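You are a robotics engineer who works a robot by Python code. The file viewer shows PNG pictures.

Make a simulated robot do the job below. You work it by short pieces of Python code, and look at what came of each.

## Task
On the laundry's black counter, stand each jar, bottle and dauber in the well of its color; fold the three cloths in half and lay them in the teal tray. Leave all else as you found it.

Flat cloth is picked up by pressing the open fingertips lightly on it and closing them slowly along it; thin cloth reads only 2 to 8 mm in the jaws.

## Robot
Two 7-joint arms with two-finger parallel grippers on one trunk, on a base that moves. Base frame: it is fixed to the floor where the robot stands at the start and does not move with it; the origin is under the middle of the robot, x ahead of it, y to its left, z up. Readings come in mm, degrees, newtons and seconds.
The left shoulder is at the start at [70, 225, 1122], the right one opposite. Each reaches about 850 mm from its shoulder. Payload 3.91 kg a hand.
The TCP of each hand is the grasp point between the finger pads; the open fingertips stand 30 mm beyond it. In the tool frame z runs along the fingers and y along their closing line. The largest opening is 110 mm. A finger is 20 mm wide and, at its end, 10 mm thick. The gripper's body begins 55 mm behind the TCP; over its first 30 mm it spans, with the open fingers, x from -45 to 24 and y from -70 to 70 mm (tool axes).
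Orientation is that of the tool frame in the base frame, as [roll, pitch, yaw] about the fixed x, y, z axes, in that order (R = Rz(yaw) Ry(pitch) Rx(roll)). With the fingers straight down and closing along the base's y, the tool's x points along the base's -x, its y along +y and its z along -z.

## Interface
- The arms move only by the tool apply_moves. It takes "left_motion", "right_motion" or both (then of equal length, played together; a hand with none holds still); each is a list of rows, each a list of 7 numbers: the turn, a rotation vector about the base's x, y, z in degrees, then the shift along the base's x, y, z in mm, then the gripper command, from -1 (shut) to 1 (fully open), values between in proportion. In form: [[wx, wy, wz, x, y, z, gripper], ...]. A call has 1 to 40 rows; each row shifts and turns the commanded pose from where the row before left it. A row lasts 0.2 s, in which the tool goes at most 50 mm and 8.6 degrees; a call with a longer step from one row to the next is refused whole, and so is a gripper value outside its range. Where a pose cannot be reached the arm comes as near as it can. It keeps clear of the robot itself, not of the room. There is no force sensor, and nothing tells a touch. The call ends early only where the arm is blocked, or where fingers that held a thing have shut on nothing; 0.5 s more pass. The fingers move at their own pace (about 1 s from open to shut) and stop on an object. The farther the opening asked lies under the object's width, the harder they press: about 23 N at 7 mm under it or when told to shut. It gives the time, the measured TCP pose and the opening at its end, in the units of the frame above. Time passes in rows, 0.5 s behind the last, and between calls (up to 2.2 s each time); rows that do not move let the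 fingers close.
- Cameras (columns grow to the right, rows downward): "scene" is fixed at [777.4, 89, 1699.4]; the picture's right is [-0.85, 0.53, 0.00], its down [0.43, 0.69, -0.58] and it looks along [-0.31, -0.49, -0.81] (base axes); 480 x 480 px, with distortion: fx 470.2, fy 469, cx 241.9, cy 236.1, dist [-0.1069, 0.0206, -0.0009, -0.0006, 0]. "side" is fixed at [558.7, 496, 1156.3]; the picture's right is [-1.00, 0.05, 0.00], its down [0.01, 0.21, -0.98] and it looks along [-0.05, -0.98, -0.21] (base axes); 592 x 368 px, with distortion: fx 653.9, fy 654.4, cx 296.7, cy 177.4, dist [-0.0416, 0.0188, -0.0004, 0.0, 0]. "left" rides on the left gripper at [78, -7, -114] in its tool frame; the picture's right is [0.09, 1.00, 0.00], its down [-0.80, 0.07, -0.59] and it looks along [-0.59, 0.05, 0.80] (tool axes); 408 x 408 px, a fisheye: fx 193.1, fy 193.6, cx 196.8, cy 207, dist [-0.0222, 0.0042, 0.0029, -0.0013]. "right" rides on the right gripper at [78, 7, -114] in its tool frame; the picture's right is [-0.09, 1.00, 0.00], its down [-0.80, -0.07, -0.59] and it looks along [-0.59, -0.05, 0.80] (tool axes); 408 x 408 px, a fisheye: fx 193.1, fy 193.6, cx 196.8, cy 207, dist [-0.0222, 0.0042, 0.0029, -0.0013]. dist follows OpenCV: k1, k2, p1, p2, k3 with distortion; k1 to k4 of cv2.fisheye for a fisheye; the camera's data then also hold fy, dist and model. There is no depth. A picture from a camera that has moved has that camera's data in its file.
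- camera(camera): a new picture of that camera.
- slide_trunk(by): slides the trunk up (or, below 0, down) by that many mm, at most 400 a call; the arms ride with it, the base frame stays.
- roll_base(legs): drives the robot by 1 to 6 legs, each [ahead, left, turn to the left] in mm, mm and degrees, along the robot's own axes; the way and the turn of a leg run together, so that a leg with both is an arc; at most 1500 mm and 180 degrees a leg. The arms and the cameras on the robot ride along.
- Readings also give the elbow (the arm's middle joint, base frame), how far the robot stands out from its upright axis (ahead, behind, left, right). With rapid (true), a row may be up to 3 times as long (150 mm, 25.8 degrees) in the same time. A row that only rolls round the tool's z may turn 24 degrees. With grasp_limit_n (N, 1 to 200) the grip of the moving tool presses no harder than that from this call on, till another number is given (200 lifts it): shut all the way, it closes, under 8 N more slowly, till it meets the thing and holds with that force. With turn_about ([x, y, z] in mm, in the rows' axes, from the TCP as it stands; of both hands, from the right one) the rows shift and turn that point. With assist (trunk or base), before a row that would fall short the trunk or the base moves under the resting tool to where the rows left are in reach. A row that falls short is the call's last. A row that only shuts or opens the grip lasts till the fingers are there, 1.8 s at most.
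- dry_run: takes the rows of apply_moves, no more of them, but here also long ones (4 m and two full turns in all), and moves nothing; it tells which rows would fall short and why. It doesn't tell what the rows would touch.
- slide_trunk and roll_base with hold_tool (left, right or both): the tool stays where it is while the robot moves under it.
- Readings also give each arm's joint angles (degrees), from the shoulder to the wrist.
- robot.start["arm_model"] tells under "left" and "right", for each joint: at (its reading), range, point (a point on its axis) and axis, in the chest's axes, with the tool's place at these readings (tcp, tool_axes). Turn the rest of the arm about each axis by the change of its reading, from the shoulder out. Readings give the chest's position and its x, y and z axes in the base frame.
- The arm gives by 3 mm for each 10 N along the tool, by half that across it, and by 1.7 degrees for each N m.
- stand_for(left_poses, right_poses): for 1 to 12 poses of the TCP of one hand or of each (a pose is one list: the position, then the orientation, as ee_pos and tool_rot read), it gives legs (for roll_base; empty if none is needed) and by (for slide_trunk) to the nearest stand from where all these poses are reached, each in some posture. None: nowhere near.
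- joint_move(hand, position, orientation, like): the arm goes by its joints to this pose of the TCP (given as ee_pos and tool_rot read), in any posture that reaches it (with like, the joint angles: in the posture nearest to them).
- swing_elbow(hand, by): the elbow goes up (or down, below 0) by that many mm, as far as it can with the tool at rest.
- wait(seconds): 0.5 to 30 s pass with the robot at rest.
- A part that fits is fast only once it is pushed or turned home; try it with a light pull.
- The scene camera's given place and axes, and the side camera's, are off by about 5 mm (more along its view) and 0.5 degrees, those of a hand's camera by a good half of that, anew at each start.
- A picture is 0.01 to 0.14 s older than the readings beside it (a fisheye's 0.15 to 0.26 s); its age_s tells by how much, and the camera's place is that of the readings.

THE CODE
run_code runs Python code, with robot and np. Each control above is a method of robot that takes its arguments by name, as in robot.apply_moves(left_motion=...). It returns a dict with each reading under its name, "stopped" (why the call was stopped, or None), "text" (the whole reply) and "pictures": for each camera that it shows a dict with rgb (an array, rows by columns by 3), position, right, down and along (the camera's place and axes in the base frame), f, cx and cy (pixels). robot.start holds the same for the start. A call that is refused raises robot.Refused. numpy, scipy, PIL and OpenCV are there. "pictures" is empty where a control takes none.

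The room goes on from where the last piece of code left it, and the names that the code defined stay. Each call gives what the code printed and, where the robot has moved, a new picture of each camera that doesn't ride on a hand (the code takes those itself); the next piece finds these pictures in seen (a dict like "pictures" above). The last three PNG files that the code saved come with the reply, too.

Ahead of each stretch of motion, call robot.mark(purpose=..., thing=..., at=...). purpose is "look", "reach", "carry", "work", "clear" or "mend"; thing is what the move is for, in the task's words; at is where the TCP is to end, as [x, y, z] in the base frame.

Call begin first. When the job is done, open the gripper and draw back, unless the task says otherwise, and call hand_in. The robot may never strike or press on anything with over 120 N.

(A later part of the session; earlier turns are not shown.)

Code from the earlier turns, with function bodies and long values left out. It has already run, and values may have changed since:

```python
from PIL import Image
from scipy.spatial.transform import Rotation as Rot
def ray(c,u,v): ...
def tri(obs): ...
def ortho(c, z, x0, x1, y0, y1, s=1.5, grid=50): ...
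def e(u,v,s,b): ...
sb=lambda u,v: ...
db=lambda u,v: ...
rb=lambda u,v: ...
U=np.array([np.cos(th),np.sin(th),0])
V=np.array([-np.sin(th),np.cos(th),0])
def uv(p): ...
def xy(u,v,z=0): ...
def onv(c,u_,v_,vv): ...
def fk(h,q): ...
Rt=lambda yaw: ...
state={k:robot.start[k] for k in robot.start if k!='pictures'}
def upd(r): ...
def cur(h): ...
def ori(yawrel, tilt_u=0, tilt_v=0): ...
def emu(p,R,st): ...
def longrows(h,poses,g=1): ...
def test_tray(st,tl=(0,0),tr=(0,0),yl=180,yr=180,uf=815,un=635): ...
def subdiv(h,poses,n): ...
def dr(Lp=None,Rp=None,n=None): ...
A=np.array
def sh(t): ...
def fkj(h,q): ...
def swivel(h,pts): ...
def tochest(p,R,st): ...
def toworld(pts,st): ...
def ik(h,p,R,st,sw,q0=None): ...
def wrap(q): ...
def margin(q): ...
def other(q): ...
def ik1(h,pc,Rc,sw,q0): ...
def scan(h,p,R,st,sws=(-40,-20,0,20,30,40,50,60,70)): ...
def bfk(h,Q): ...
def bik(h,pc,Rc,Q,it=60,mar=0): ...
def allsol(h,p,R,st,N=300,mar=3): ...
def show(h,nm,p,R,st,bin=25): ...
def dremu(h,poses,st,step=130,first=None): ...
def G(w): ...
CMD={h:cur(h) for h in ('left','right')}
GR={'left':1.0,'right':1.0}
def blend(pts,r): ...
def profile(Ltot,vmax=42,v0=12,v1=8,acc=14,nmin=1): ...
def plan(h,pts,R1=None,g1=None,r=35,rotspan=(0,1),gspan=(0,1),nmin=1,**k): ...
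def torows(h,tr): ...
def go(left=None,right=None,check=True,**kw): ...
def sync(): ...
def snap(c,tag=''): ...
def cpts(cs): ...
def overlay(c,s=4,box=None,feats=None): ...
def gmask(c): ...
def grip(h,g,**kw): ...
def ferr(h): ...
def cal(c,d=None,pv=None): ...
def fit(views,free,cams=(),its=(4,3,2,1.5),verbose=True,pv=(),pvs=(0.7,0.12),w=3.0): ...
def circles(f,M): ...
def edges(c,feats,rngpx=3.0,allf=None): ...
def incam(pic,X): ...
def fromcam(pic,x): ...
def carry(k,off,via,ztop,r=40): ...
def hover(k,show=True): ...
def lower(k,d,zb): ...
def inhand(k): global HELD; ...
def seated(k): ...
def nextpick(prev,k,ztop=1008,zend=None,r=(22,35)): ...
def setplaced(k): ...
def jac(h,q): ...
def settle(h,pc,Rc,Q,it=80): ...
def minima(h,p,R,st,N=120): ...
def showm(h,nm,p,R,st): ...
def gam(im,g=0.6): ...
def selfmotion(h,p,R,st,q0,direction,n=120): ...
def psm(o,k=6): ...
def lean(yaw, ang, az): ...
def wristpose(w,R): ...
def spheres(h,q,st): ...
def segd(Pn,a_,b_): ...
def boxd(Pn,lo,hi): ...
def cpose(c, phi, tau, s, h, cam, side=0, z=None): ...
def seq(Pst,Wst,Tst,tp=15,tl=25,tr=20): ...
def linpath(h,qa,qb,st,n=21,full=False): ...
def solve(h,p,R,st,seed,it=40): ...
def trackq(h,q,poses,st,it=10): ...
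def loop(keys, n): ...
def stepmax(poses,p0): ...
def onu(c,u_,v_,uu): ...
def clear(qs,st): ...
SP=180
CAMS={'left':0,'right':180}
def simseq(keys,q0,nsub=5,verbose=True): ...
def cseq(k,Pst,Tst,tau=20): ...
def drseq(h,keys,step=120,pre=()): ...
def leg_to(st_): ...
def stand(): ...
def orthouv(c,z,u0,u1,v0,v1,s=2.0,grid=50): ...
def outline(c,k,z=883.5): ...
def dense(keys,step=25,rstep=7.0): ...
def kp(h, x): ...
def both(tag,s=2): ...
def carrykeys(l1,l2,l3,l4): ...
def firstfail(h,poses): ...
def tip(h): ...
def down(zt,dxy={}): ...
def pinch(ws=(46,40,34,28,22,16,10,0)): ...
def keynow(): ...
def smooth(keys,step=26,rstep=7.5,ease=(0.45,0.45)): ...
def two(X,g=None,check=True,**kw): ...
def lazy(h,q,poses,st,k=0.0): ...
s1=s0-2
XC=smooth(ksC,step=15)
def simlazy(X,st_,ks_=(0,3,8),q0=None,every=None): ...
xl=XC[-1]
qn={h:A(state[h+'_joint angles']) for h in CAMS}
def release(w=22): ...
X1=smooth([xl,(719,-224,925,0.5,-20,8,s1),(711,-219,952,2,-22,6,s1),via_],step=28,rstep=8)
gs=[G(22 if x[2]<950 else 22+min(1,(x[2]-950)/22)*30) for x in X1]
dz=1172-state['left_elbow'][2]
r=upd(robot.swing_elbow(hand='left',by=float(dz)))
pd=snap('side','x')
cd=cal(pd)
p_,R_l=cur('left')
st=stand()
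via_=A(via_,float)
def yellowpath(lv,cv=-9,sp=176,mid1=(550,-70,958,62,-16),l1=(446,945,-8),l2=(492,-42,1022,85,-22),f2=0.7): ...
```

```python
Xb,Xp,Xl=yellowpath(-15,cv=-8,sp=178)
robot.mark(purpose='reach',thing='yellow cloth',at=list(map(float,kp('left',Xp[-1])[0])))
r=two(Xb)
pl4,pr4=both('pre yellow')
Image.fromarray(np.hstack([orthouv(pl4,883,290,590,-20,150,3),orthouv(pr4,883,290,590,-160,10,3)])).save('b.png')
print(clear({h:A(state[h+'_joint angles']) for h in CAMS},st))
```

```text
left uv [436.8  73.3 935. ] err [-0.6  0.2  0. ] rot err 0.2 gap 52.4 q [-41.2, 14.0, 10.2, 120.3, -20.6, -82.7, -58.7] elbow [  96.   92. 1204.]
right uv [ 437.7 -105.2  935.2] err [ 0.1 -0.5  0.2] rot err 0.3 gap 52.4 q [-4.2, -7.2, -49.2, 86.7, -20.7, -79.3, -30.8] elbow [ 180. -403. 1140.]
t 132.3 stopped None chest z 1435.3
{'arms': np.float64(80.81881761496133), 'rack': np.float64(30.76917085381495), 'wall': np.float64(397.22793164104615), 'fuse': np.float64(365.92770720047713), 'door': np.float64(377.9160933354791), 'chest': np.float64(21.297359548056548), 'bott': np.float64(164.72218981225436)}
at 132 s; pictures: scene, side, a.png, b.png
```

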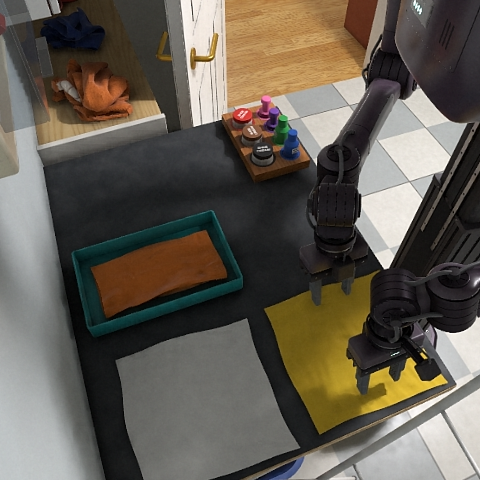

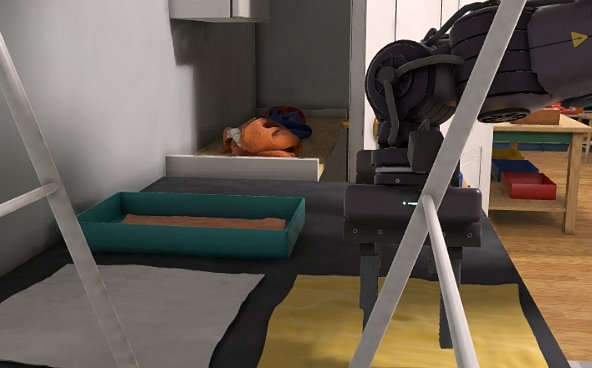

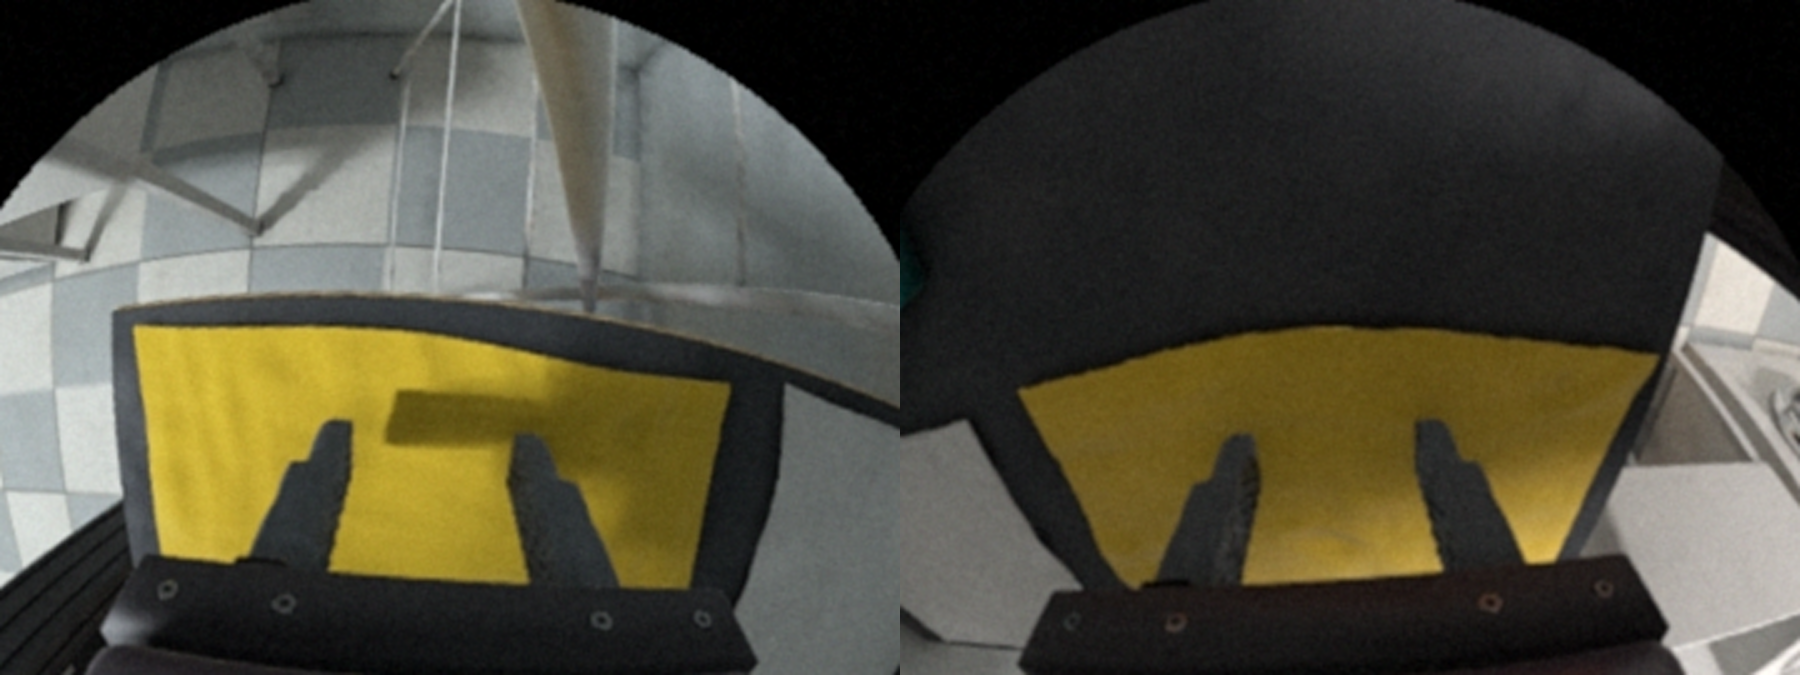

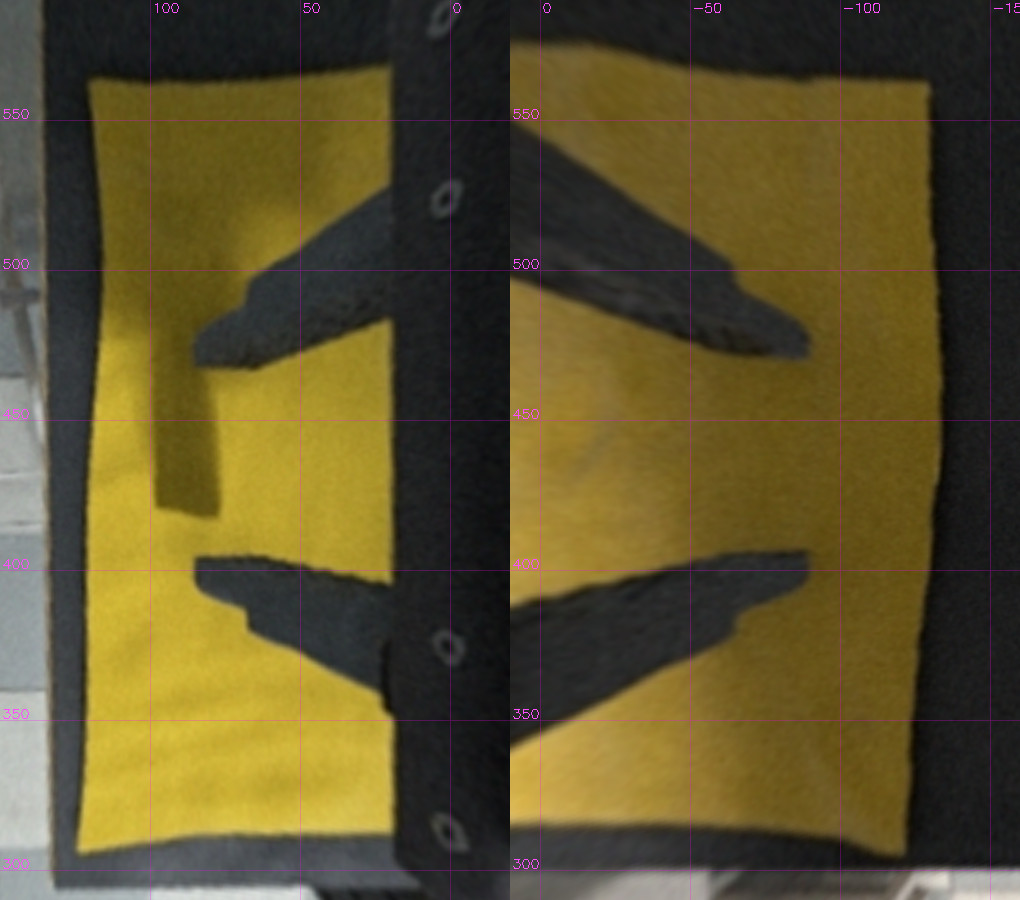

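```python
def down(zt,dxy={},w=None):
    trs={}
    for h in CAMS:
        p,R=CMD[h]; d=np.r_[dxy.get(h,np.zeros(3))[:2],zt-tip(h)[2]]
        trs[h]=[(p+d*np.array([fx,fx,fz]),R,GR[h] if w is None else G(w)) for fx,fz in ((.6,.3),(1,.62),(1,.85),(1,1))]
    return go(**trs)
def pinch(w0=58):
    ws=list(np.arange(w0-5,12,-5.0))
    trs={h:[(CMD[h][0]-[0,0,0.03*(i+1)],CMD[h][1],G(w)) for i,w in enumerate(ws)] for h in CAMS}
    for h in CAMS: trs[h]+=[(trs[h][-1][0]-[0,0,0.03],CMD[h][1],G(6)),(trs[h][-1][0]-[0,0,0.03],CMD[h][1],-1.0)]
    return go(**trs,check=False)
robot.mark(purpose='reach',thing='yellow cloth',at=list(map(float,xy(438,76,912))))
r=down(882.4,{'left':xy(1,3),'right':xy(-1,3)},w=58)
if all(0.6<ferr(h)[2]<3.5 for h in CAMS):
    robot.mark(purpose='work',thing='yellow cloth',at=list(map(float,CMD['left'][0])))
    r=pinch(58)
pl4,pr4=both('pinch yellow')
Image.fromarray(np.hstack([orthouv(pl4,883,290,590,-20,150,3),orthouv(pr4,883,290,590,-160,10,3)])).save('b.png')
```

```text
left uv [437.2  76.  912.8] err [-1.3  0.   1.4] rot err 0.2 gap 58.1 q [-40.1, 16.9, 7.8, 115.9, -19.2, -79.5, -57.0] elbow [ 105.  104. 1204.]
right uv [ 436.5 -102.5  913.5] err [-0.2 -0.7  2.1] rot err 0.1 gap 58.4 q [-2.7, -7.0, -50.4, 82.3, -19.7, -75.5, -30.5] elbow [ 188. -406. 1140.]
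t 133.3 stopped None chest z 1435.6
left uv [438.7  75.7 912.8] err [ 0.1 -0.6  1.7] rot err 0.2 gap 2.9 q [-40.0, 16.6, 8.0, 115.9, -19.5, -79.5, -57.1] elbow [ 105.  103. 1203.]
right uv [ 437.  -101.7  913.6] err [ 0.5 -0.   2.5] rot err 0.4 gap 2.3 q [-2.7, -7.2, -50.4, 82.2, -19.5, -75.6, -30.3] elbow [ 188. -405. 1140.]
t 137.7 stopped None chest z 1435.5
at 138 s; pictures: scene, side, a.png, b.png
```

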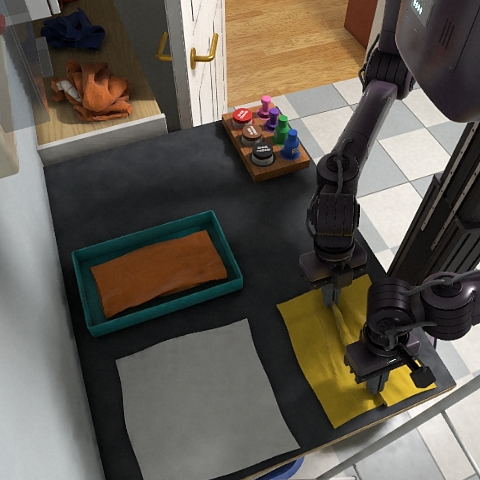

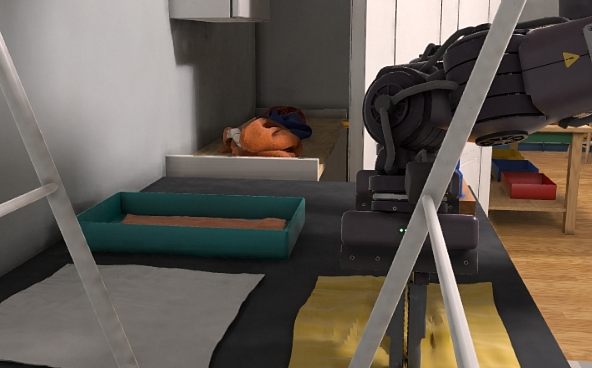

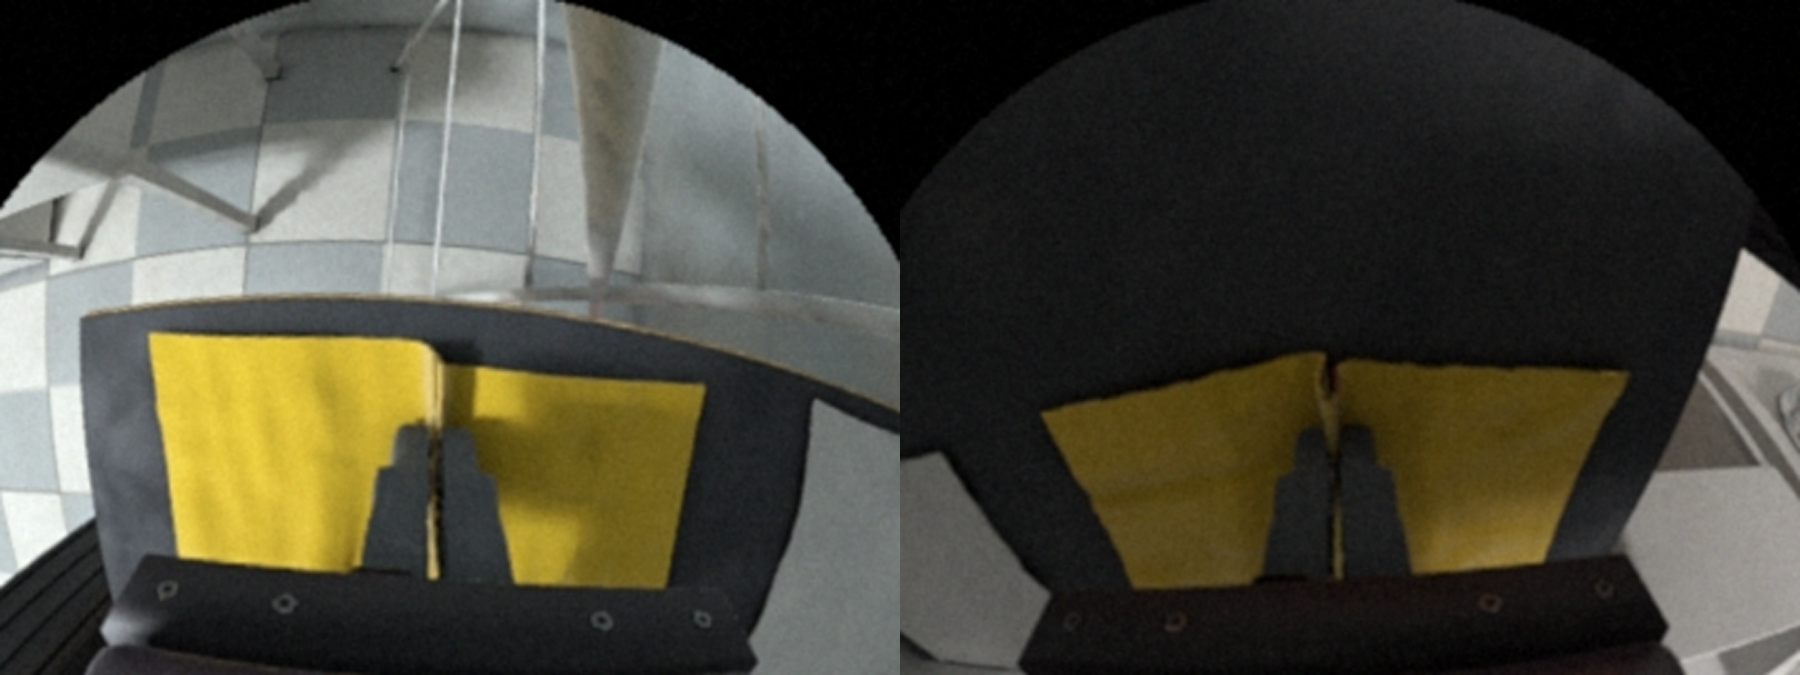

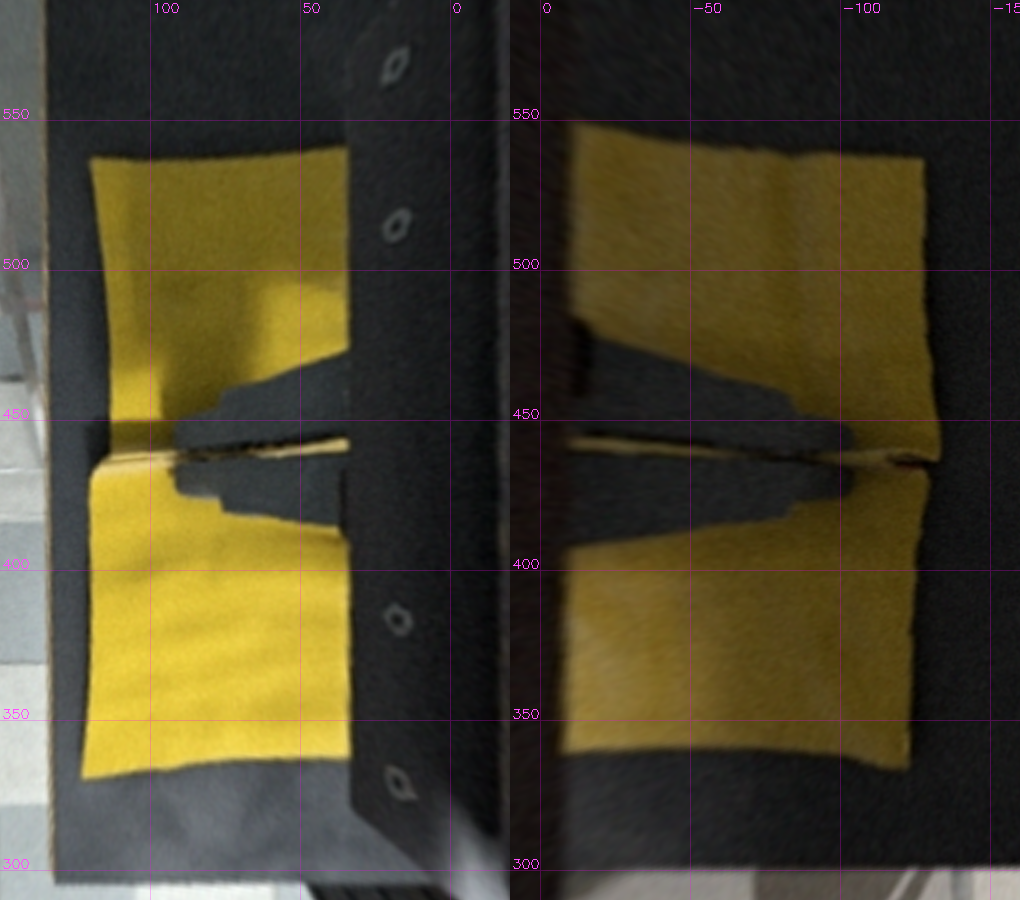

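```python
k0=keynow(); s0=k0[4]; s1=s0-2; lv=-15; print(np.round(k0,1))
Xl=smooth([(*k0[:4],0,lv,s0),(444,k0[1]-2,942,90,-7,lv,s0-1),(485,-38,1012,85,-21,lv*.75,s1),(560,-135,1034,62,-27,lv*.25,s1),(645,-252,1036,30,-28,0,s1),(725,-341,1028,0.5,-26,2,s1)],step=27,rstep=7.5)
simlazy(Xl,st,ks_=(1,3,8)); print(len(Xl))
robot.mark(purpose='work',thing='yellow cloth',at=list(map(float,kp('left',Xl[-1])[0])))
r=two(Xl)
pl4,pr4=both('tray hi yellow')
```

```text
[437.5  -5.  882.1  89.4 178. ]
k 1 {'arms': 64, 'rack': 22, 'wall': 69, 'fuse': 82, 'chest': 24} margins 5 17
k 3 {'arms': 64, 'rack': 22, 'wall': 69, 'fuse': 82, 'chest': 24} margins 5 17
k 8 {'arms': 64, 'rack': 22, 'wall': 69, 'fuse': 82, 'chest': 24} margins 5 17
26
left uv [ 799.8 -339.5 1055.4] err [-0.1 -0.3  0.5] rot err 0.1 gap 2.9 q [46.9, -1.0, -41.7, 55.6, -34.3, -70.2, -97.9] elbow [ 479.  -71. 1242.]
right uv [ 625.1 -341.3 1055.8] err [ 1.1 -0.8  0.9] rot err 0.3 gap 2.3 q [9.5, 10.1, -41.3, 105.6, 19.6, -84.8, 12.7] elbow [ 236. -506. 1145.]
t 144.1 stopped None chest z 1436.0
at 144 s; pictures: scene, side, a.png
```

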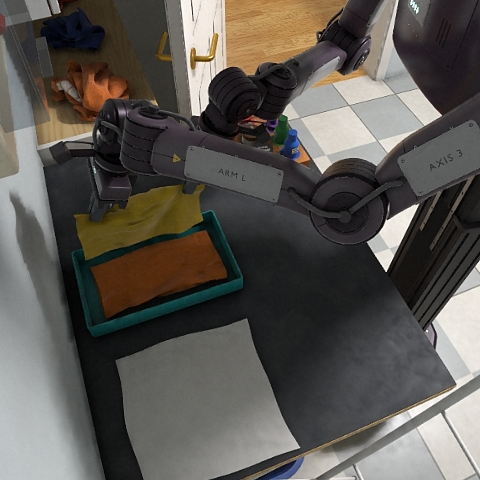

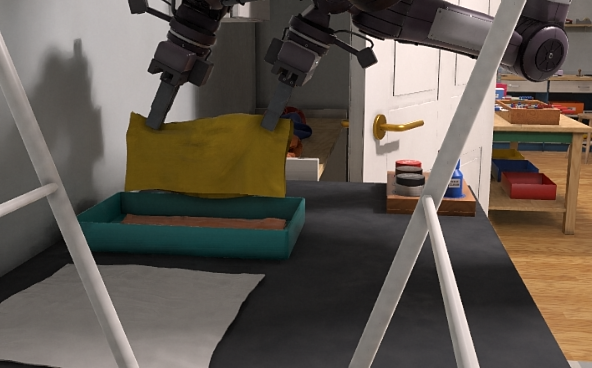

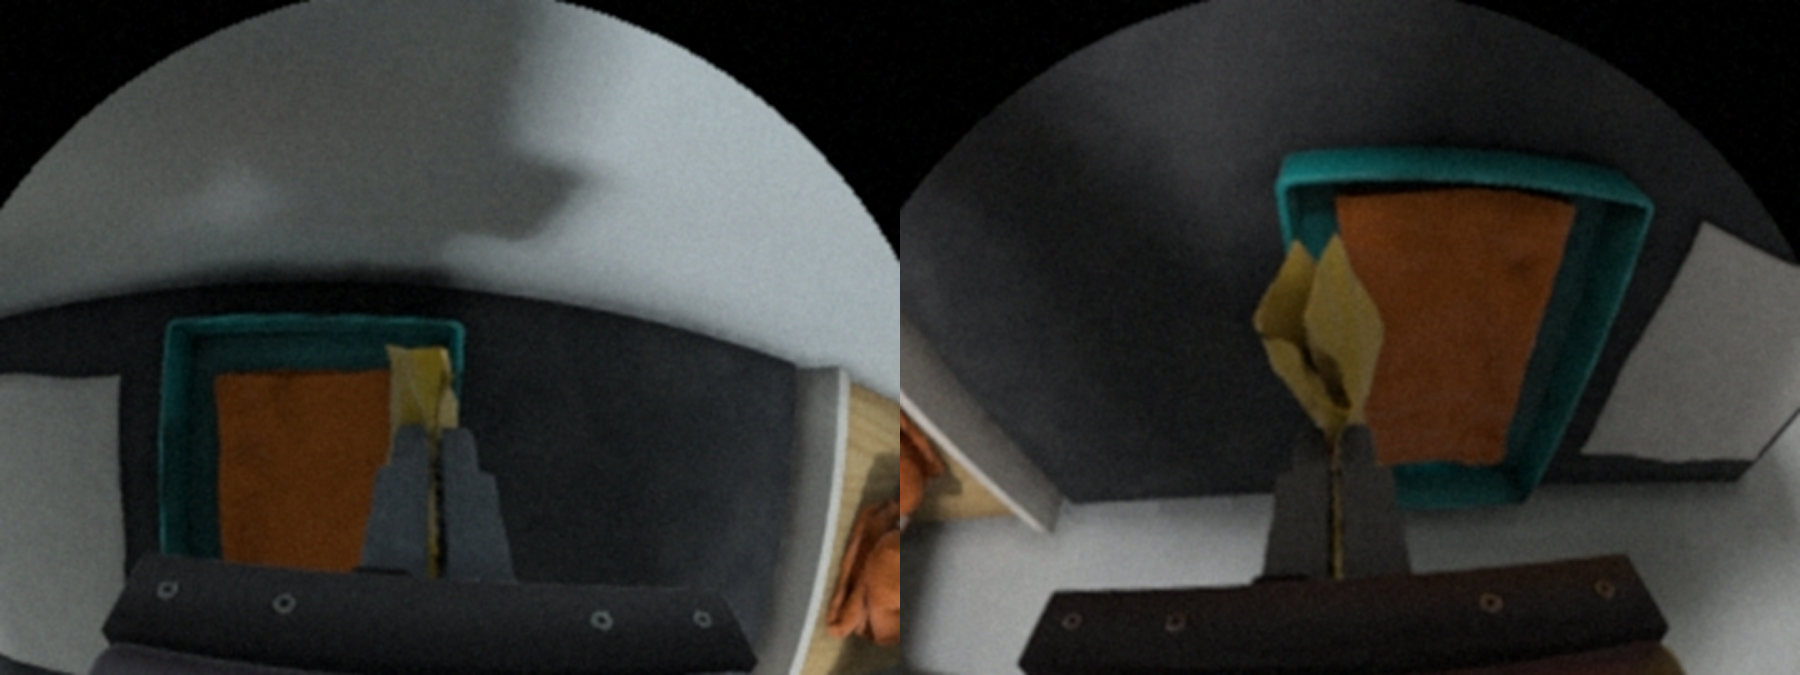

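```python
ksC=[Xl[-1],(722,-343,1000,0.5,-25,3,s1),(723,-327,982,0.5,-24,5,s1),(724,-299,959,0.5,-22,8,s1),(725,-268,932,0.5,-21,12,s1),(726,-236,902,0.5,-20,16,s1)]
XC=smooth(ksC,step=15); simlazy(XC,st,ks_=(1,3))
print(len(XC),[firstfail(h,[kp(h,x) for x in XC]) for h in CAMS])
robot.mark(purpose='carry',thing='yellow cloth',at=list(map(float,kp('left',XC[-1])[0])))
r=two(XC)
pl4,pr4=both('tray lo yellow')
```

```text
k 1 {'arms': 41, 'wall': 49, 'fuse': 86, 'chest': 11} margins 22 16
k 3 {'arms': 43, 'wall': 49, 'fuse': 86, 'chest': 12} margins 22 16
14 [(None, 'ok'), (None, 'ok')]
left uv [ 804.  -227.4  929.7] err [ 0.  -0.3  0.6] rot err 0.4 gap 2.9 q [37.3, 11.0, -34.0, 49.1, -37.3, -41.9, -106.0] elbow [ 454.   -0. 1210.]
right uv [ 628.2 -228.9  929.7] err [ 0.3 -0.3  0.6] rot err 0.3 gap 2.3 q [25.1, -6.1, -67.8, 63.8, 27.2, -80.2, 28.8] elbow [ 320. -430. 1171.]
t 148.1 stopped None chest z 1435.7
at 148 s; pictures: scene, side, a.png
```

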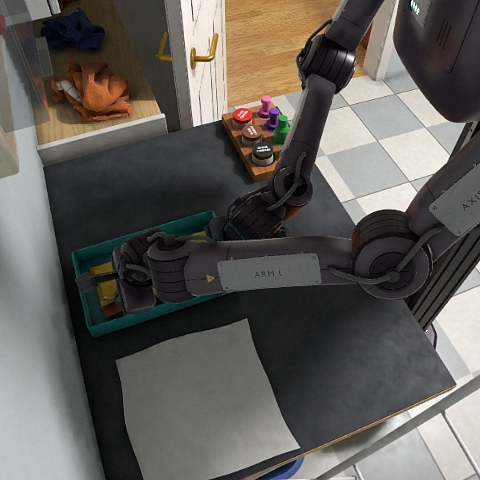

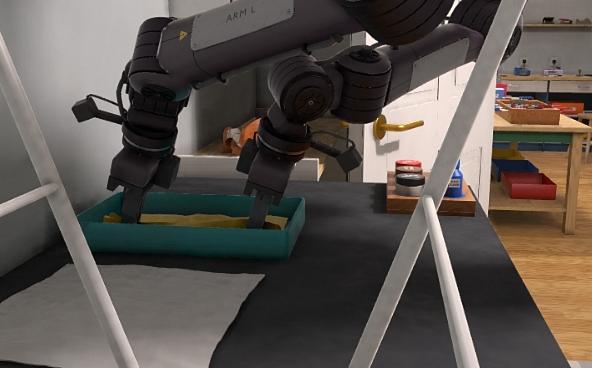

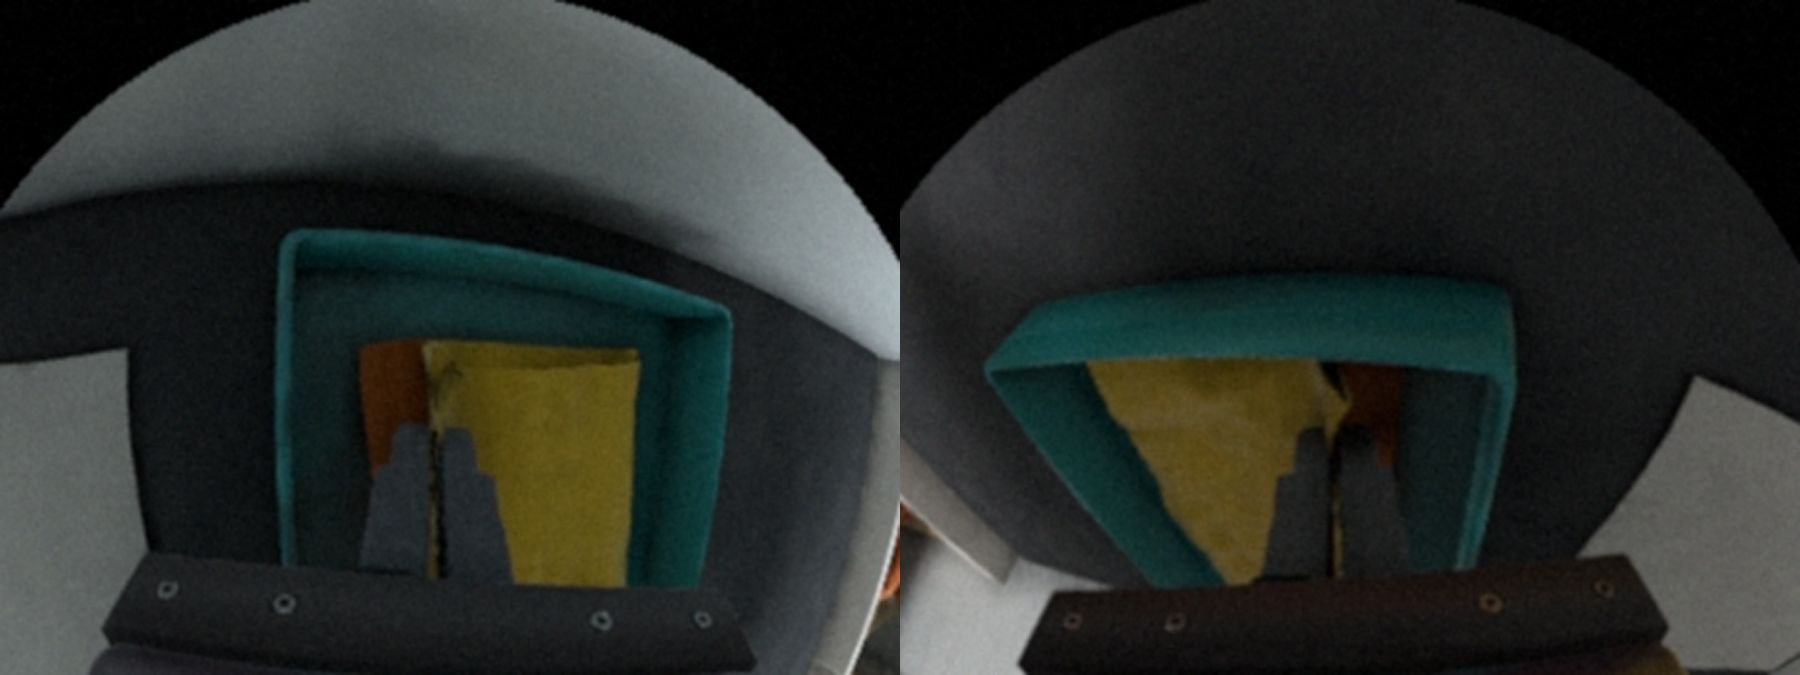

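```python
xl=XC[-1]; st=stand()
via2=A((700,-195,965,12,-25,4,178.))
X1=smooth([xl,(721,-226,926,0.5,-20,15,s1),(713,-216,948,3,-22,10,s1),via2],step=24,rstep=8)
q1_={h:lazy(h,state[h+'_joint angles'],[kp(h,x) for x in X1],st,3)[-1][0] for h in CAMS}
def ride(x,sa,sb):
    x=A(x,float).copy(); dh=sb[2]-sa[2]; Q=Rot.from_euler('z',dh,degrees=True)
    x[:2]=Q.apply([x[0]-sa[0],x[1]-sa[1],0])[:2]+sb[:2]; x[3]+=dh; x[4:6]=Q.apply([x[4],x[5],0])[:2]; return x
def whitepath(x0,lv,cv=-8,sp=176):
    Xb=smooth([x0,(722,cv-8,935,75,-8,lv*.85,sp),(726,cv,906,90,0,lv,sp)],step=40,rstep=8)
    Xp=[A((726,cv,z,90,0,lv,sp),float) for z in (895,887,884)]
    Xl=smooth([Xp[-1],(722,cv-3,942,90,-6,lv,sp-1),(708,-35,1015,82,-19,lv*.75,sp-2),(705,-130,1032,55,-27,lv*.3,sp-2),(716,-250,1034,22,-28,0,sp-2),(725,-341,1028,0.5,-27,2,sp-2)],step=30,rstep=8)
    return Xb,Xp,Xl
def report(X,st_,q0_):
    ql=lazy('left',q0_['left'],[kp('left',x) for x in X],st_,3); qr=lazy('right',q0_['right'],[kp('right',x) for x in X],st_,3)
    C=[clear({'left':a_[0],'right':b_[0]},st_) for a_,b_ in zip(ql,qr)]; QL=A([x[0] for x in ql]); QR=A([x[0] for x in qr])
    cam=min([q[5] for q in QR if abs(q[6])<45]+[0])
    return ' '.join('%s %d'%(kk,min(c_[kk] for c_ in C)) for kk in('arms','rack','wall','fuse','chest'))+' | m %d %d q4 %d %d cam q6 %d err %.0f'%(min(map(margin,QL)),min(map(margin,QR)),QL[:,3].min(),QR[:,3].min(),cam,max(x[1] for x in ql+qr)),ql,qr
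for Wst in [(195,-215,0,314),(195,-215,5,314),(195,-200,0,314),(195,-200,5,314),(195,-230,8,314),(195,-200,-4,314)]:
    for lv in (-18,-24):
        Xb,Xp,Xl=whitepath(ride(via2,st,Wst),lv)
        t1,ql,qr=report(Xb+Xp+Xl[:8],Wst,q1_); t2,_,_=report(Xl[8:]+XC,Wst,{'left':ql[-1][0],'right':qr[-1][0]})
        print(Wst[:3],lv,t1,'  ||  ',t2)
```

```text
(195, -215, 0) -18 arms 71 rack 8 wall 81 fuse 144 chest -8 | m 24 5 q4 64 31 cam q6 -82 err 0   ||   arms 53 rack 36 wall 49 fuse 82 chest 30 | m 11 22 q4 44 82 cam q6 -86 err 0
(195, -215, 0) -24 arms 67 rack 8 wall 81 fuse 147 chest -6 | m 22 6 q4 63 32 cam q6 -80 err 0   ||   arms 52 rack 30 wall 49 fuse 84 chest 29 | m 11 22 q4 44 82 cam q6 -86 err 0
(195, -215, 5) -18 arms 71 rack -6 wall 99 fuse 144 chest 0 | m 24 9 q4 58 42 cam q6 -83 err 0   ||   arms 48 rack 36 wall 49 fuse 85 chest 16 | m 3 19 q4 34 86 cam q6 -86 err 0
(195, -215, 5) -24 arms 67 rack -6 wall 100 fuse 149 chest 0 | m 23 9 q4 57 43 cam q6 -80 err 0   ||   arms 47 rack 30 wall 49 fuse 86 chest 16 | m 3 19 q4 35 86 cam q6 -86 err 0
(195, -200, 0) -18 arms 71 rack -2 wall 81 fuse 144 chest -6 | m 23 6 q4 64 35 cam q6 -82 err 0   ||   arms 55 rack 23 wall 49 fuse 82 chest 25 | m 8 21 q4 40 84 cam q6 -86 err 0
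(195, -200, 0) -24 arms 67 rack -3 wall 81 fuse 149 chest -4 | m 21 7 q4 63 36 cam q6 -80 err 0   ||   arms 54 rack 16 wall 49 fuse 84 chest 24 | m 8 21 q4 40 85 cam q6 -86 err 0
(195, -200, 5) -18 arms 71 rack -21 wall 99 fuse 144 chest 1 | m 24 9 q4 59 45 cam q6 -83 err 0   ||   arms 49 rack 23 wall 49 fuse 85 chest 11 | m 0 18 q4 28 88 cam q6 -86 err 0
(195, -200, 5) -24 arms 67 rack -21 wall 100 fuse 149 chest 2 | m 22 10 q4 57 45 cam q6 -80 err 0   ||   arms 48 rack 17 wall 49 fuse 86 chest 11 | m 0 18 q4 29 88 cam q6 -86 err 0
(195, -230, 8) -18 arms 71 rack 0 wall 111 fuse 144 chest 1 | m 26 9 q4 54 44 cam q6 -84 err 0   ||   arms 43 rack 49 wall 49 fuse 86 chest 13 | m 1 18 q4 31 87 cam q6 -87 err 0
(195, -230, 8) -24 arms 67 rack 0 wall 111 fuse 149 chest 3 | m 24 10 q4 53 45 cam q6 -81 err 0   ||   arms 42 rack 44 wall 49 fuse 86 chest 12 | m 1 18 q4 31 87 cam q6 -86 err 0
(195, -200, -4) -18 arms 71 rack 3 wall 70 fuse 136 chest -12 | m 22 2 q4 68 25 cam q6 -81 err 0   ||   arms 59 rack 24 wall 49 fuse 79 chest 36 | m 14 24 q4 47 81 cam q6 -86 err 0
(195, -200, -4) -24 arms 67 rack 0 wall 70 fuse 135 chest -10 | m 21 4 q4 67 26 cam q6 -80 err 0   ||   arms 58 rack 17 wall 49 fuse 82 chest 35 | m 14 24 q4 47 81 cam q6 -85 err 0
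at 148 s; pictures: none, as the robot has not moved
```

```python
def kp(h,x):
    # x: u,v,z of the middle between the fingertips, phi, lean_u, lean_v, spacing [, extra lean_u, lean_v of the left hand]
    f=np.radians(x[3]); d=np.cos(f)*U+np.sin(f)*V; s=x[6] if len(x)>6 else SP
    du,dv=(x[7],x[8]) if len(x)>7 and h=='left' else (0,0)
    R=ori(x[3]+CAMS[h],x[4]+du,x[5]+dv)
    return xy(*x[:3])+d*s/2*(1 if h=='left' else -1)-R.apply([0,0,30.]),R
def pad(x): x=list(x); return A(x+[0]*(9-len(x)),float)
def whitepath(x0,lv,dl,cv=-13,sp=170):
    Xb=smooth([pad(x0),(722,cv-10,935,75,-8,lv*.85,sp,0,dl),(726,cv,906,90,0,lv,sp,0,dl)],step=40,rstep=8)
    Xp=[A((726,cv,z,90,0,lv,sp,0,dl),float) for z in (895,884)]
    Xl=smooth([Xp[-1],(722,cv-5,942,90,-6,lv,sp-1,0,dl),(708,-48,1015,82,-19,lv*.75,sp-2,0,dl),(705,-140,1032,55,-27,lv*.3,sp-2,0,dl*.4),(716,-250,1034,22,-28,0,sp-2,0,0),(725,-341,1028,0.5,-27,2,sp-2,0,0)],step=30,rstep=8)
    return Xb,Xp,Xl
Wst=(195,-225,4,314)
Xb,Xp,Xl=whitepath(ride(via2,st,Wst),-22,10); simlazy(Xb+Xp+Xl,Wst,ks_=(3,),q0=q1_,every=2)
for Wst in [(195,-225,4,314),(200,-240,6,314),(200,-240,6,280),(200,-255,8,290),(200,-240,2,280)]:
    for lv,dl in ((-22,4),(-22,10),(-26,16)):
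        Xb,Xp,Xl=whitepath(ride(via2,st,Wst),lv,dl)
        t1,ql,qr=report(Xb+Xp+Xl[:8],Wst,q1_); t2,_,_=report(Xl[8:]+XC,Wst,{'left':ql[-1][0],'right':qr[-1][0]})
        print(Wst,lv,dl,t1,'  ||  ',t2)
```

```text
k 3 {'arms': 56, 'rack': 6, 'wall': 76, 'fuse': 86, 'chest': -2} margins 9 8
    0 [717. -61. 965.  29. -24.  -3.] [ 27.  20. -29.  77. -43. -63. -86.] [ 387.  107. 1189.] [ 18.   3. -64.  88.  20. -80.  19.] rack 6 arms 73
    2 [718. -50. 961.  42. -21.  -8.] [ 24.  18. -21.  76. -45. -67. -79.] [ 378.   98. 1181.] [ 13.   1. -51.  88.   8. -77.   7.] rack 15 arms 83
    4 [719. -38. 953.  55. -16. -13.] [ 22.  15. -13.  75. -46. -74. -73.] [ 373.   84. 1173.] [ 11.  -4. -38.  84.  -8. -74.  -5.] rack 30 arms 88
    6 [721. -27. 941.  69. -11. -17.] [ 21.  12.  -9.  73. -43. -80. -66.] [ 371.   73. 1169.] [ 13. -10. -26.  76. -22. -73. -16.] rack 41 arms 92
    8 [724. -18. 923.  82.  -4. -20.] [ 22.  11.  -9.  69. -37. -85. -60.] [ 374.   68. 1170.] [ 21. -14. -16.  61. -33. -70. -27.] rack 34 arms 93
    10 [726. -13. 906.  90.   0. -22.] [ 23.  11. -11.  64. -32. -86. -56.] [ 381.   66. 1172.] [ 30. -15. -12.  46. -36. -65. -34.] rack 32 arms 92
    12 [726. -13. 884.  90.   0. -22.] [ 24.  12. -14.  60. -30. -82. -56.] [ 385.   69. 1175.] [ 32. -14. -14.  39. -34. -61. -36.] rack 35 arms 92
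    14 [724. -15. 918.  90.  -3. -22.] [ 20.  12. -10.  71. -33. -86. -55.] [ 366.   69. 1166.] [ 26. -13. -15.  54. -38. -66. -31.] rack 30 arms 92
    16 [717. -25. 973.  89. -11. -21.] [ 14.  10.  -5.  87. -37. -89. -55.] [ 334.   62. 1153.] [ 18. -10. -19.  75. -39. -72. -24.] rack 40 arms 91
    18 [ 708.  -52. 1017.   81.  -20.  -16.] [  9.   7.  -1.  99. -42. -87. -60.] [ 313.   45. 1145.] [ 12.  -2. -30.  94. -31. -78. -14.] rack 63 arms 91
    20 [ 706. -101. 1029.   66.  -25.  -10.] [ 12.  11. -11.  99. -43. -82. -62.] [ 325.   60. 1150.] [  9.   9. -37. 105. -20. -81.  -2.] rack 70 arms 83
    22 [ 705. -147. 1032.   53.  -27.   -6.] [ 18.  12. -23.  95. -43. -79. -64.] [ 356.   67. 1162.] [  7.  16. -42. 112. -12. -84.   8.] rack 51 arms 76
    24 [ 708. -189. 1033.   40.  -28.   -3.] [ 26.  10. -33.  88. -43. -78. -69.] [ 393.   56. 1177.] [  6.  21. -44. 116.  -5. -86.  17.] rack 57 arms 67
    26 [ 714. -230. 1034.   27.  -28.   -1.] [ 34.   6. -41.  79. -43. -76. -73.] [ 429.   35. 1197.] [  5.  25. -44. 119.   1. -86.  25.] rack 86 arms 60
    28 [ 718. -272. 1034.   16.  -28.    1.] [ 41.   0. -48.  69. -42. -72. -79.] [ 458.    4. 1220.] [  2.  28. -42. 121.   5. -86.  30.] rack 109 arms 57
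    30 [ 722. -315. 1031.    6.  -27.    2.] [ 48.  -8. -54.  57. -40. -67. -85.] [ 480.  -37. 1248.] [ -3.  28. -36. 123.   9. -85.  33.] rack 127 arms 56
    32 [ 725. -341. 1028.    1.  -27.    2.] [ 52. -14. -57.  47. -38. -64. -89.] [ 488.  -69. 1268.] [ -6.  26. -32. 123.  11. -84.  32.] rack 135 arms 57
    32 [ 725. -341. 1028.    1.  -27.    2.] [ 52. -14. -57.  47. -38. -64. -89.] [ 488.  -69. 1268.] [ -6.  26. -32. 123.  11. -84.  32.] rack 135 arms 57
(195, -225, 4, 314) -22 4 arms 71 rack 6 wall 96 fuse 147 chest -2 | m 24 8 q4 60 39 cam q6 -81 err 0   ||   arms 48 rack 47 wall 49 fuse 85 chest 22 | m 6 21 q4 39 84 cam q6 -86 err 0
(195, -225, 4, 314) -22 10 arms 72 rack 6 wall 95 fuse 147 chest -2 | m 25 8 q4 60 39 cam q6 -81 err 0   ||   arms 49 rack 50 wall 49 fuse 82 chest 23 | m 6 21 q4 39 84 cam q6 -86 err 0
(195, -225, 4, 314) -26 16 arms 73 rack 6 wall 95 fuse 151 chest -1 | m 26 8 q4 59 39 cam q6 -80 err 0   ||   arms 50 rack 50 wall 49 fuse 82 chest 23 | m 6 21 q4 39 84 cam q6 -86 err 0
(200, -240, 6, 314) -22 4 arms 71 rack 14 wall 99 fuse 147 chest -1 | m 25 8 q4 59 41 cam q6 -81 err 0   ||   arms 45 rack 59 wall 49 fuse 85 chest 22 | m 7 20 q4 40 84 cam q6 -87 err 0
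(200, -240, 6, 314) -22 10 arms 73 rack 14 wall 99 fuse 147 chest -1 | m 26 8 q4 58 41 cam q6 -81 err 0   ||   arms 47 rack 61 wall 49 fuse 83 chest 23 | m 7 20 q4 40 84 cam q6 -87 err 0
(200, -240, 6, 314) -26 16 arms 74 rack 15 wall 99 fuse 151 chest 0 | m 25 9 q4 58 42 cam q6 -80 err 0   ||   arms 47 rack 61 wall 49 fuse 82 chest 23 | m 7 20 q4 40 84 cam q6 -87 err 0
(200, -240, 6, 280) -22 4 arms 71 rack 23 wall 99 fuse 147 chest -12 | m 19 4 q4 65 52 cam q6 -87 err 0   ||   arms 43 rack 86 wall 49 fuse 85 chest 24 | m 7 16 q4 47 90 cam q6 -92 err 0
(200, -240, 6, 280) -22 10 arms 73 rack 24 wall 99 fuse 147 chest -12 | m 20 4 q4 64 52 cam q6 -87 err 0   ||   arms 44 rack 89 wall 49 fuse 83 chest 25 | m 7 16 q4 47 90 cam q6 -92 err 0
(200, -240, 6, 280) -26 16 arms 74 rack 24 wall 99 fuse 151 chest -13 | m 19 4 q4 64 52 cam q6 -85 err 0   ||   arms 45 rack 89 wall 49 fuse 82 chest 25 | m 7 16 q4 46 90 cam q6 -92 err 0
(200, -255, 8, 290) -22 4 arms 71 rack 30 wall 108 fuse 147 chest -8 | m 22 6 q4 60 49 cam q6 -86 err 0   ||   arms 40 rack 90 wall 49 fuse 86 chest 23 | m 7 16 q4 44 88 cam q6 -92 err 0
(200, -255, 8, 290) -22 10 arms 73 rack 29 wall 108 fuse 147 chest -8 | m 22 6 q4 60 49 cam q6 -86 err 0   ||   arms 41 rack 92 wall 49 fuse 84 chest 24 | m 7 16 q4 44 88 cam q6 -92 err 0
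(200, -255, 8, 290) -26 16 arms 74 rack 24 wall 108 fuse 151 chest -8 | m 21 6 q4 59 50 cam q6 -84 err 0   ||   arms 41 rack 92 wall 49 fuse 83 chest 24 | m 7 16 q4 44 88 cam q6 -92 err 0
(200, -240, 2, 280) -22 4 arms 71 rack 35 wall 84 fuse 145 chest -18 | m 18 3 q4 69 45 cam q6 -87 err 0   ||   arms 46 rack 90 wall 49 fuse 83 chest 32 | m 12 18 q4 53 87 cam q6 -92 err 0
(200, -240, 2, 280) -22 10 arms 72 rack 29 wall 83 fuse 146 chest -18 | m 19 3 q4 69 45 cam q6 -87 err 0   ||   arms 47 rack 93 wall 49 fuse 81 chest 34 | m 12 18 q4 53 87 cam q6 -92 err 0
(200, -240, 2, 280) -26 16 arms 73 rack 24 wall 83 fuse 146 chest -18 | m 18 3 q4 68 46 cam q6 -85 err 0   ||   arms 48 rack 94 wall 49 fuse 79 chest 34 | m 12 18 q4 53 87 cam q6 -92 err 0
at 148 s; pictures: none, as the robot has not moved
```

```python
via2=pad((700,-205,966,10,-24,-2,176.))
X1=smooth([pad(xl),pad((721,-226,926,0.5,-20,15,s1)),pad((713,-216,948,3,-22,8,s1)),via2],step=24,rstep=8)
q1_={h:lazy(h,state[h+'_joint angles'],[kp(h,x) for x in X1],st,3)[-1][0] for h in CAMS}
def whitepath(x0,lv,dl,cv=-12,sp=172):
    Xb=smooth([pad(x0),((x0[0]+726)/2,cv-8,937,72,-9,lv*.85,sp,0,dl),(726,cv,906,90,0,lv,sp,0,dl)],step=40,rstep=8)
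    Xp=[A((726,cv,z,90,0,lv,sp,0,dl),float) for z in (895,884)]
    Xl=smooth([Xp[-1],(722,cv-5,942,90,-6,lv,sp-1,0,dl),(708,-35,1010,84,-19,lv*.75,sp-2,0,dl),(700,-70,1034,70,-25,lv*.5,sp-2,0,dl*.5)],step=30,rstep=8)
    return Xb,Xp,Xl
for Wst,Tst in [((200,-255,10,314),(190,-245,-7,314)),((200,-270,13,314),(190,-255,-6,314)),((200,-245,7,314),(190,-240,-8,314))]:
    x0=ride(via2,st,Wst); print(Wst,x0.round(0))
    for lv,dl in ((-16,0),(-20,4)):
        Xb,Xp,Xl=whitepath(x0,lv,dl)
        t1,ql,qr=report(Xb+Xp+Xl,Wst,q1_); x1=ride(Xl[-1],Wst,Tst)
        Xm=smooth([x1,(725,-341,1028,0.5,-27,2,170,0,0)],step=30,rstep=8)
        t2,_,_=report(Xm+XC,Tst,{'left':ql[-1][0],'right':qr[-1][0]})
        print('  ',lv,dl,t1,'  ||  ',t2,x1[:4].round(0))
        print('      ',[(h,firstfail(h,[kp(h,x) for x in X1]+[emu(*kp(h,x),Wst) for x in Xb+Xp+Xl])) for h in CAMS],len(X1),len(Xb))
```

```text
(200, -255, 10, 314) [706. -50. 966.  30. -22. -10. 176.   0.   0.]
   -16 0 arms 68 rack 30 wall 105 fuse 145 chest 1 | m 27 9 q4 53 43 cam q6 -86 err 0   ||   arms 51 rack 99 wall 49 fuse 83 chest 28 | m 24 22 q4 58 71 cam q6 -86 err 0 [ 722. -214. 1034.   53.]
       [('left', (None, 'ok')), ('right', (None, 'ok'))] 6 10
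   -20 4 arms 69 rack 30 wall 105 fuse 147 chest 2 | m 27 10 q4 53 44 cam q6 -84 err 0   ||   arms 51 rack 95 wall 49 fuse 82 chest 28 | m 24 22 q4 58 71 cam q6 -86 err 0 [ 722. -214. 1034.   53.]
       [('left', (None, 'ok')), ('right', (None, 'ok'))] 6 10
(200, -270, 13, 314) [695. -39. 966.  33. -21. -11. 176.   0.   0.]
   -16 0 arms 68 rack 38 wall 113 fuse 145 chest 3 | m 29 10 q4 48 45 cam q6 -86 err 0   ||   arms 48 rack 112 wall 49 fuse 83 chest 26 | m 24 21 q4 57 70 cam q6 -86 err 0 [ 728. -229. 1034.   51.]
       [('left', (None, 'ok')), ('right', (None, 'ok'))] 6 9
   -20 4 arms 69 rack 38 wall 113 fuse 147 chest 5 | m 29 11 q4 48 46 cam q6 -84 err 0   ||   arms 48 rack 108 wall 49 fuse 83 chest 26 | m 24 21 q4 57 70 cam q6 -86 err 0 [ 728. -229. 1034.   51.]
       [('left', (None, 'ok')), ('right', (None, 'ok'))] 6 9
(200, -245, 7, 314) [716. -67. 966.  27. -22.  -9. 176.   0.   0.]
   -16 0 arms 68 rack 29 wall 92 fuse 145 chest -1 | m 26 8 q4 58 40 cam q6 -85 err 0   ||   arms 52 rack 92 wall 49 fuse 82 chest 28 | m 24 21 q4 59 71 cam q6 -85 err 0 [ 718. -200. 1034.   55.]
       [('left', (None, 'ok')), ('right', (None, 'ok'))] 6 10
   -20 4 arms 69 rack 29 wall 92 fuse 147 chest 0 | m 26 9 q4 58 41 cam q6 -83 err 0   ||   arms 52 rack 88 wall 49 fuse 82 chest 28 | m 24 21 q4 59 71 cam q6 -85 err 0 [ 718. -200. 1034.   55.]
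       [('left', (None, 'ok')), ('right', (None, 'ok'))] 6 10
at 148 s; pictures: scene, side
```

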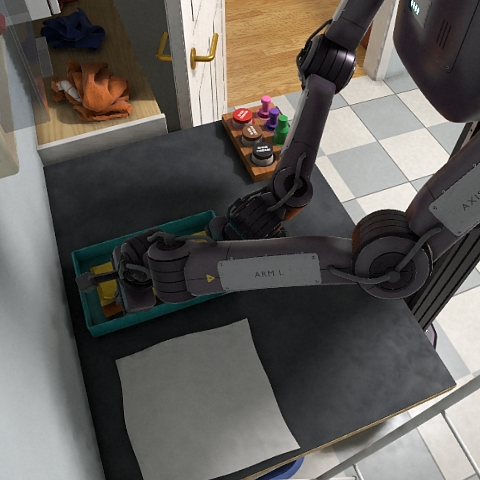

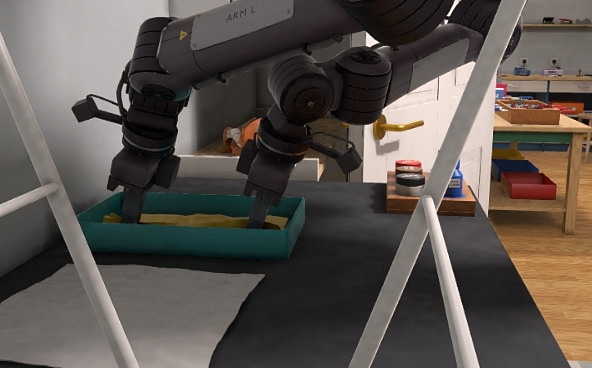

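```python
robot.mark(purpose='clear',thing='yellow cloth',at=list(map(float,kp('left',via2)[0])))
r=release(22)
gs=[G(22 if x[2]<945 else 22+min(1,(x[2]-945)/18)*34) for x in X1]
r=two(X1,g=gs)
pl4,pr4=both('after yellow')
st=stand(); qn={h:A(state[h+'_joint angles']) for h in CAMS}
for Wst in [(198,-247,7,314),(200,-250,8.5,314),(198,-243,5,314)]:
    Xb,Xp,Xl=whitepath(ride(via2,st,Wst),-18,2)
    Xm=smooth([Xl[-1],(705,-160,1034,48,-27,-4,170,0,0),(716,-255,1034,22,-28,0,170,0,0),(725,-341,1028,0.5,-27,2,170,0,0)],step=30,rstep=8)
    print(Wst,report(Xb+Xp+Xl+Xm+XC,Wst,qn)[0])
    Xall=Xb[1::2]+Xp+Xl+Xm+XC[2::3]+[XC[-1]]; print(len(Xall),[(h,sh(robot.dry_run(**{h+'_motion':longrows(h,[emu(*kp(h,x),Wst) for x in Xall])})['text'])[:130]) for h in CAMS])
```

```text
left uv [ 804.2 -227.6  929.6] err [ 0.2 -0.6  0.5] rot err 0.4 gap 21.8 q [37.4, 10.9, -34.0, 48.9, -37.4, -41.9, -106.1] elbow [ 456.   -1. 1210.]
right uv [ 628.6 -228.9  929.2] err [ 0.7 -0.3  0.1] rot err 0.2 gap 22.4 q [25.3, -6.3, -68.0, 63.3, 27.4, -80.2, 29.0] elbow [ 320. -429. 1171.]
t 149.0 stopped None chest z 1435.7
left uv [ 774.4 -191.3  994.5] err [-0.1 -0.6  1.1] rot err 0.3 gap 55.9 q [31.3, 15.8, -34.2, 73.0, -38.9, -69.9, -91.6] elbow [ 431.   29. 1196.]
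right uv [ 602.6 -222.1  994.1] err [ 1.2 -1.1  0.7] rot err 0.3 gap 55.2 q [12.6, 2.4, -55.8, 91.1, 19.7, -77.5, 17.1] elbow [ 256. -466. 1146.]
t 150.7 stopped None chest z 1436.2
(198, -247, 7, 314) arms 42 rack 34 wall 49 fuse 86 chest -1 | m 7 8 q4 38 40 cam q6 -87 err 0
34 [('left', 'every row is in reach'), ('right', 'every row is in reach')]
(200, -250, 8.5, 314) arms 40 rack 32 wall 49 fuse 86 chest 0 | m 5 9 q4 36 42 cam q6 -88 err 0
34 [('left', "left hand would fall short: row 30 (row 30: the arm would meet the robot's body; short by 21.0 mm and 2.0 degrees; another posture"), ('right', 'every row is in reach')]
(198, -243, 5, 314) arms 44 rack 35 wall 49 fuse 86 chest -4 | m 9 7 q4 42 36 cam q6 -87 err 0
34 [('left', 'every row is in reach'), ('right', 'every row is in reach')]
at 151 s; pictures: scene, side, a.png
```

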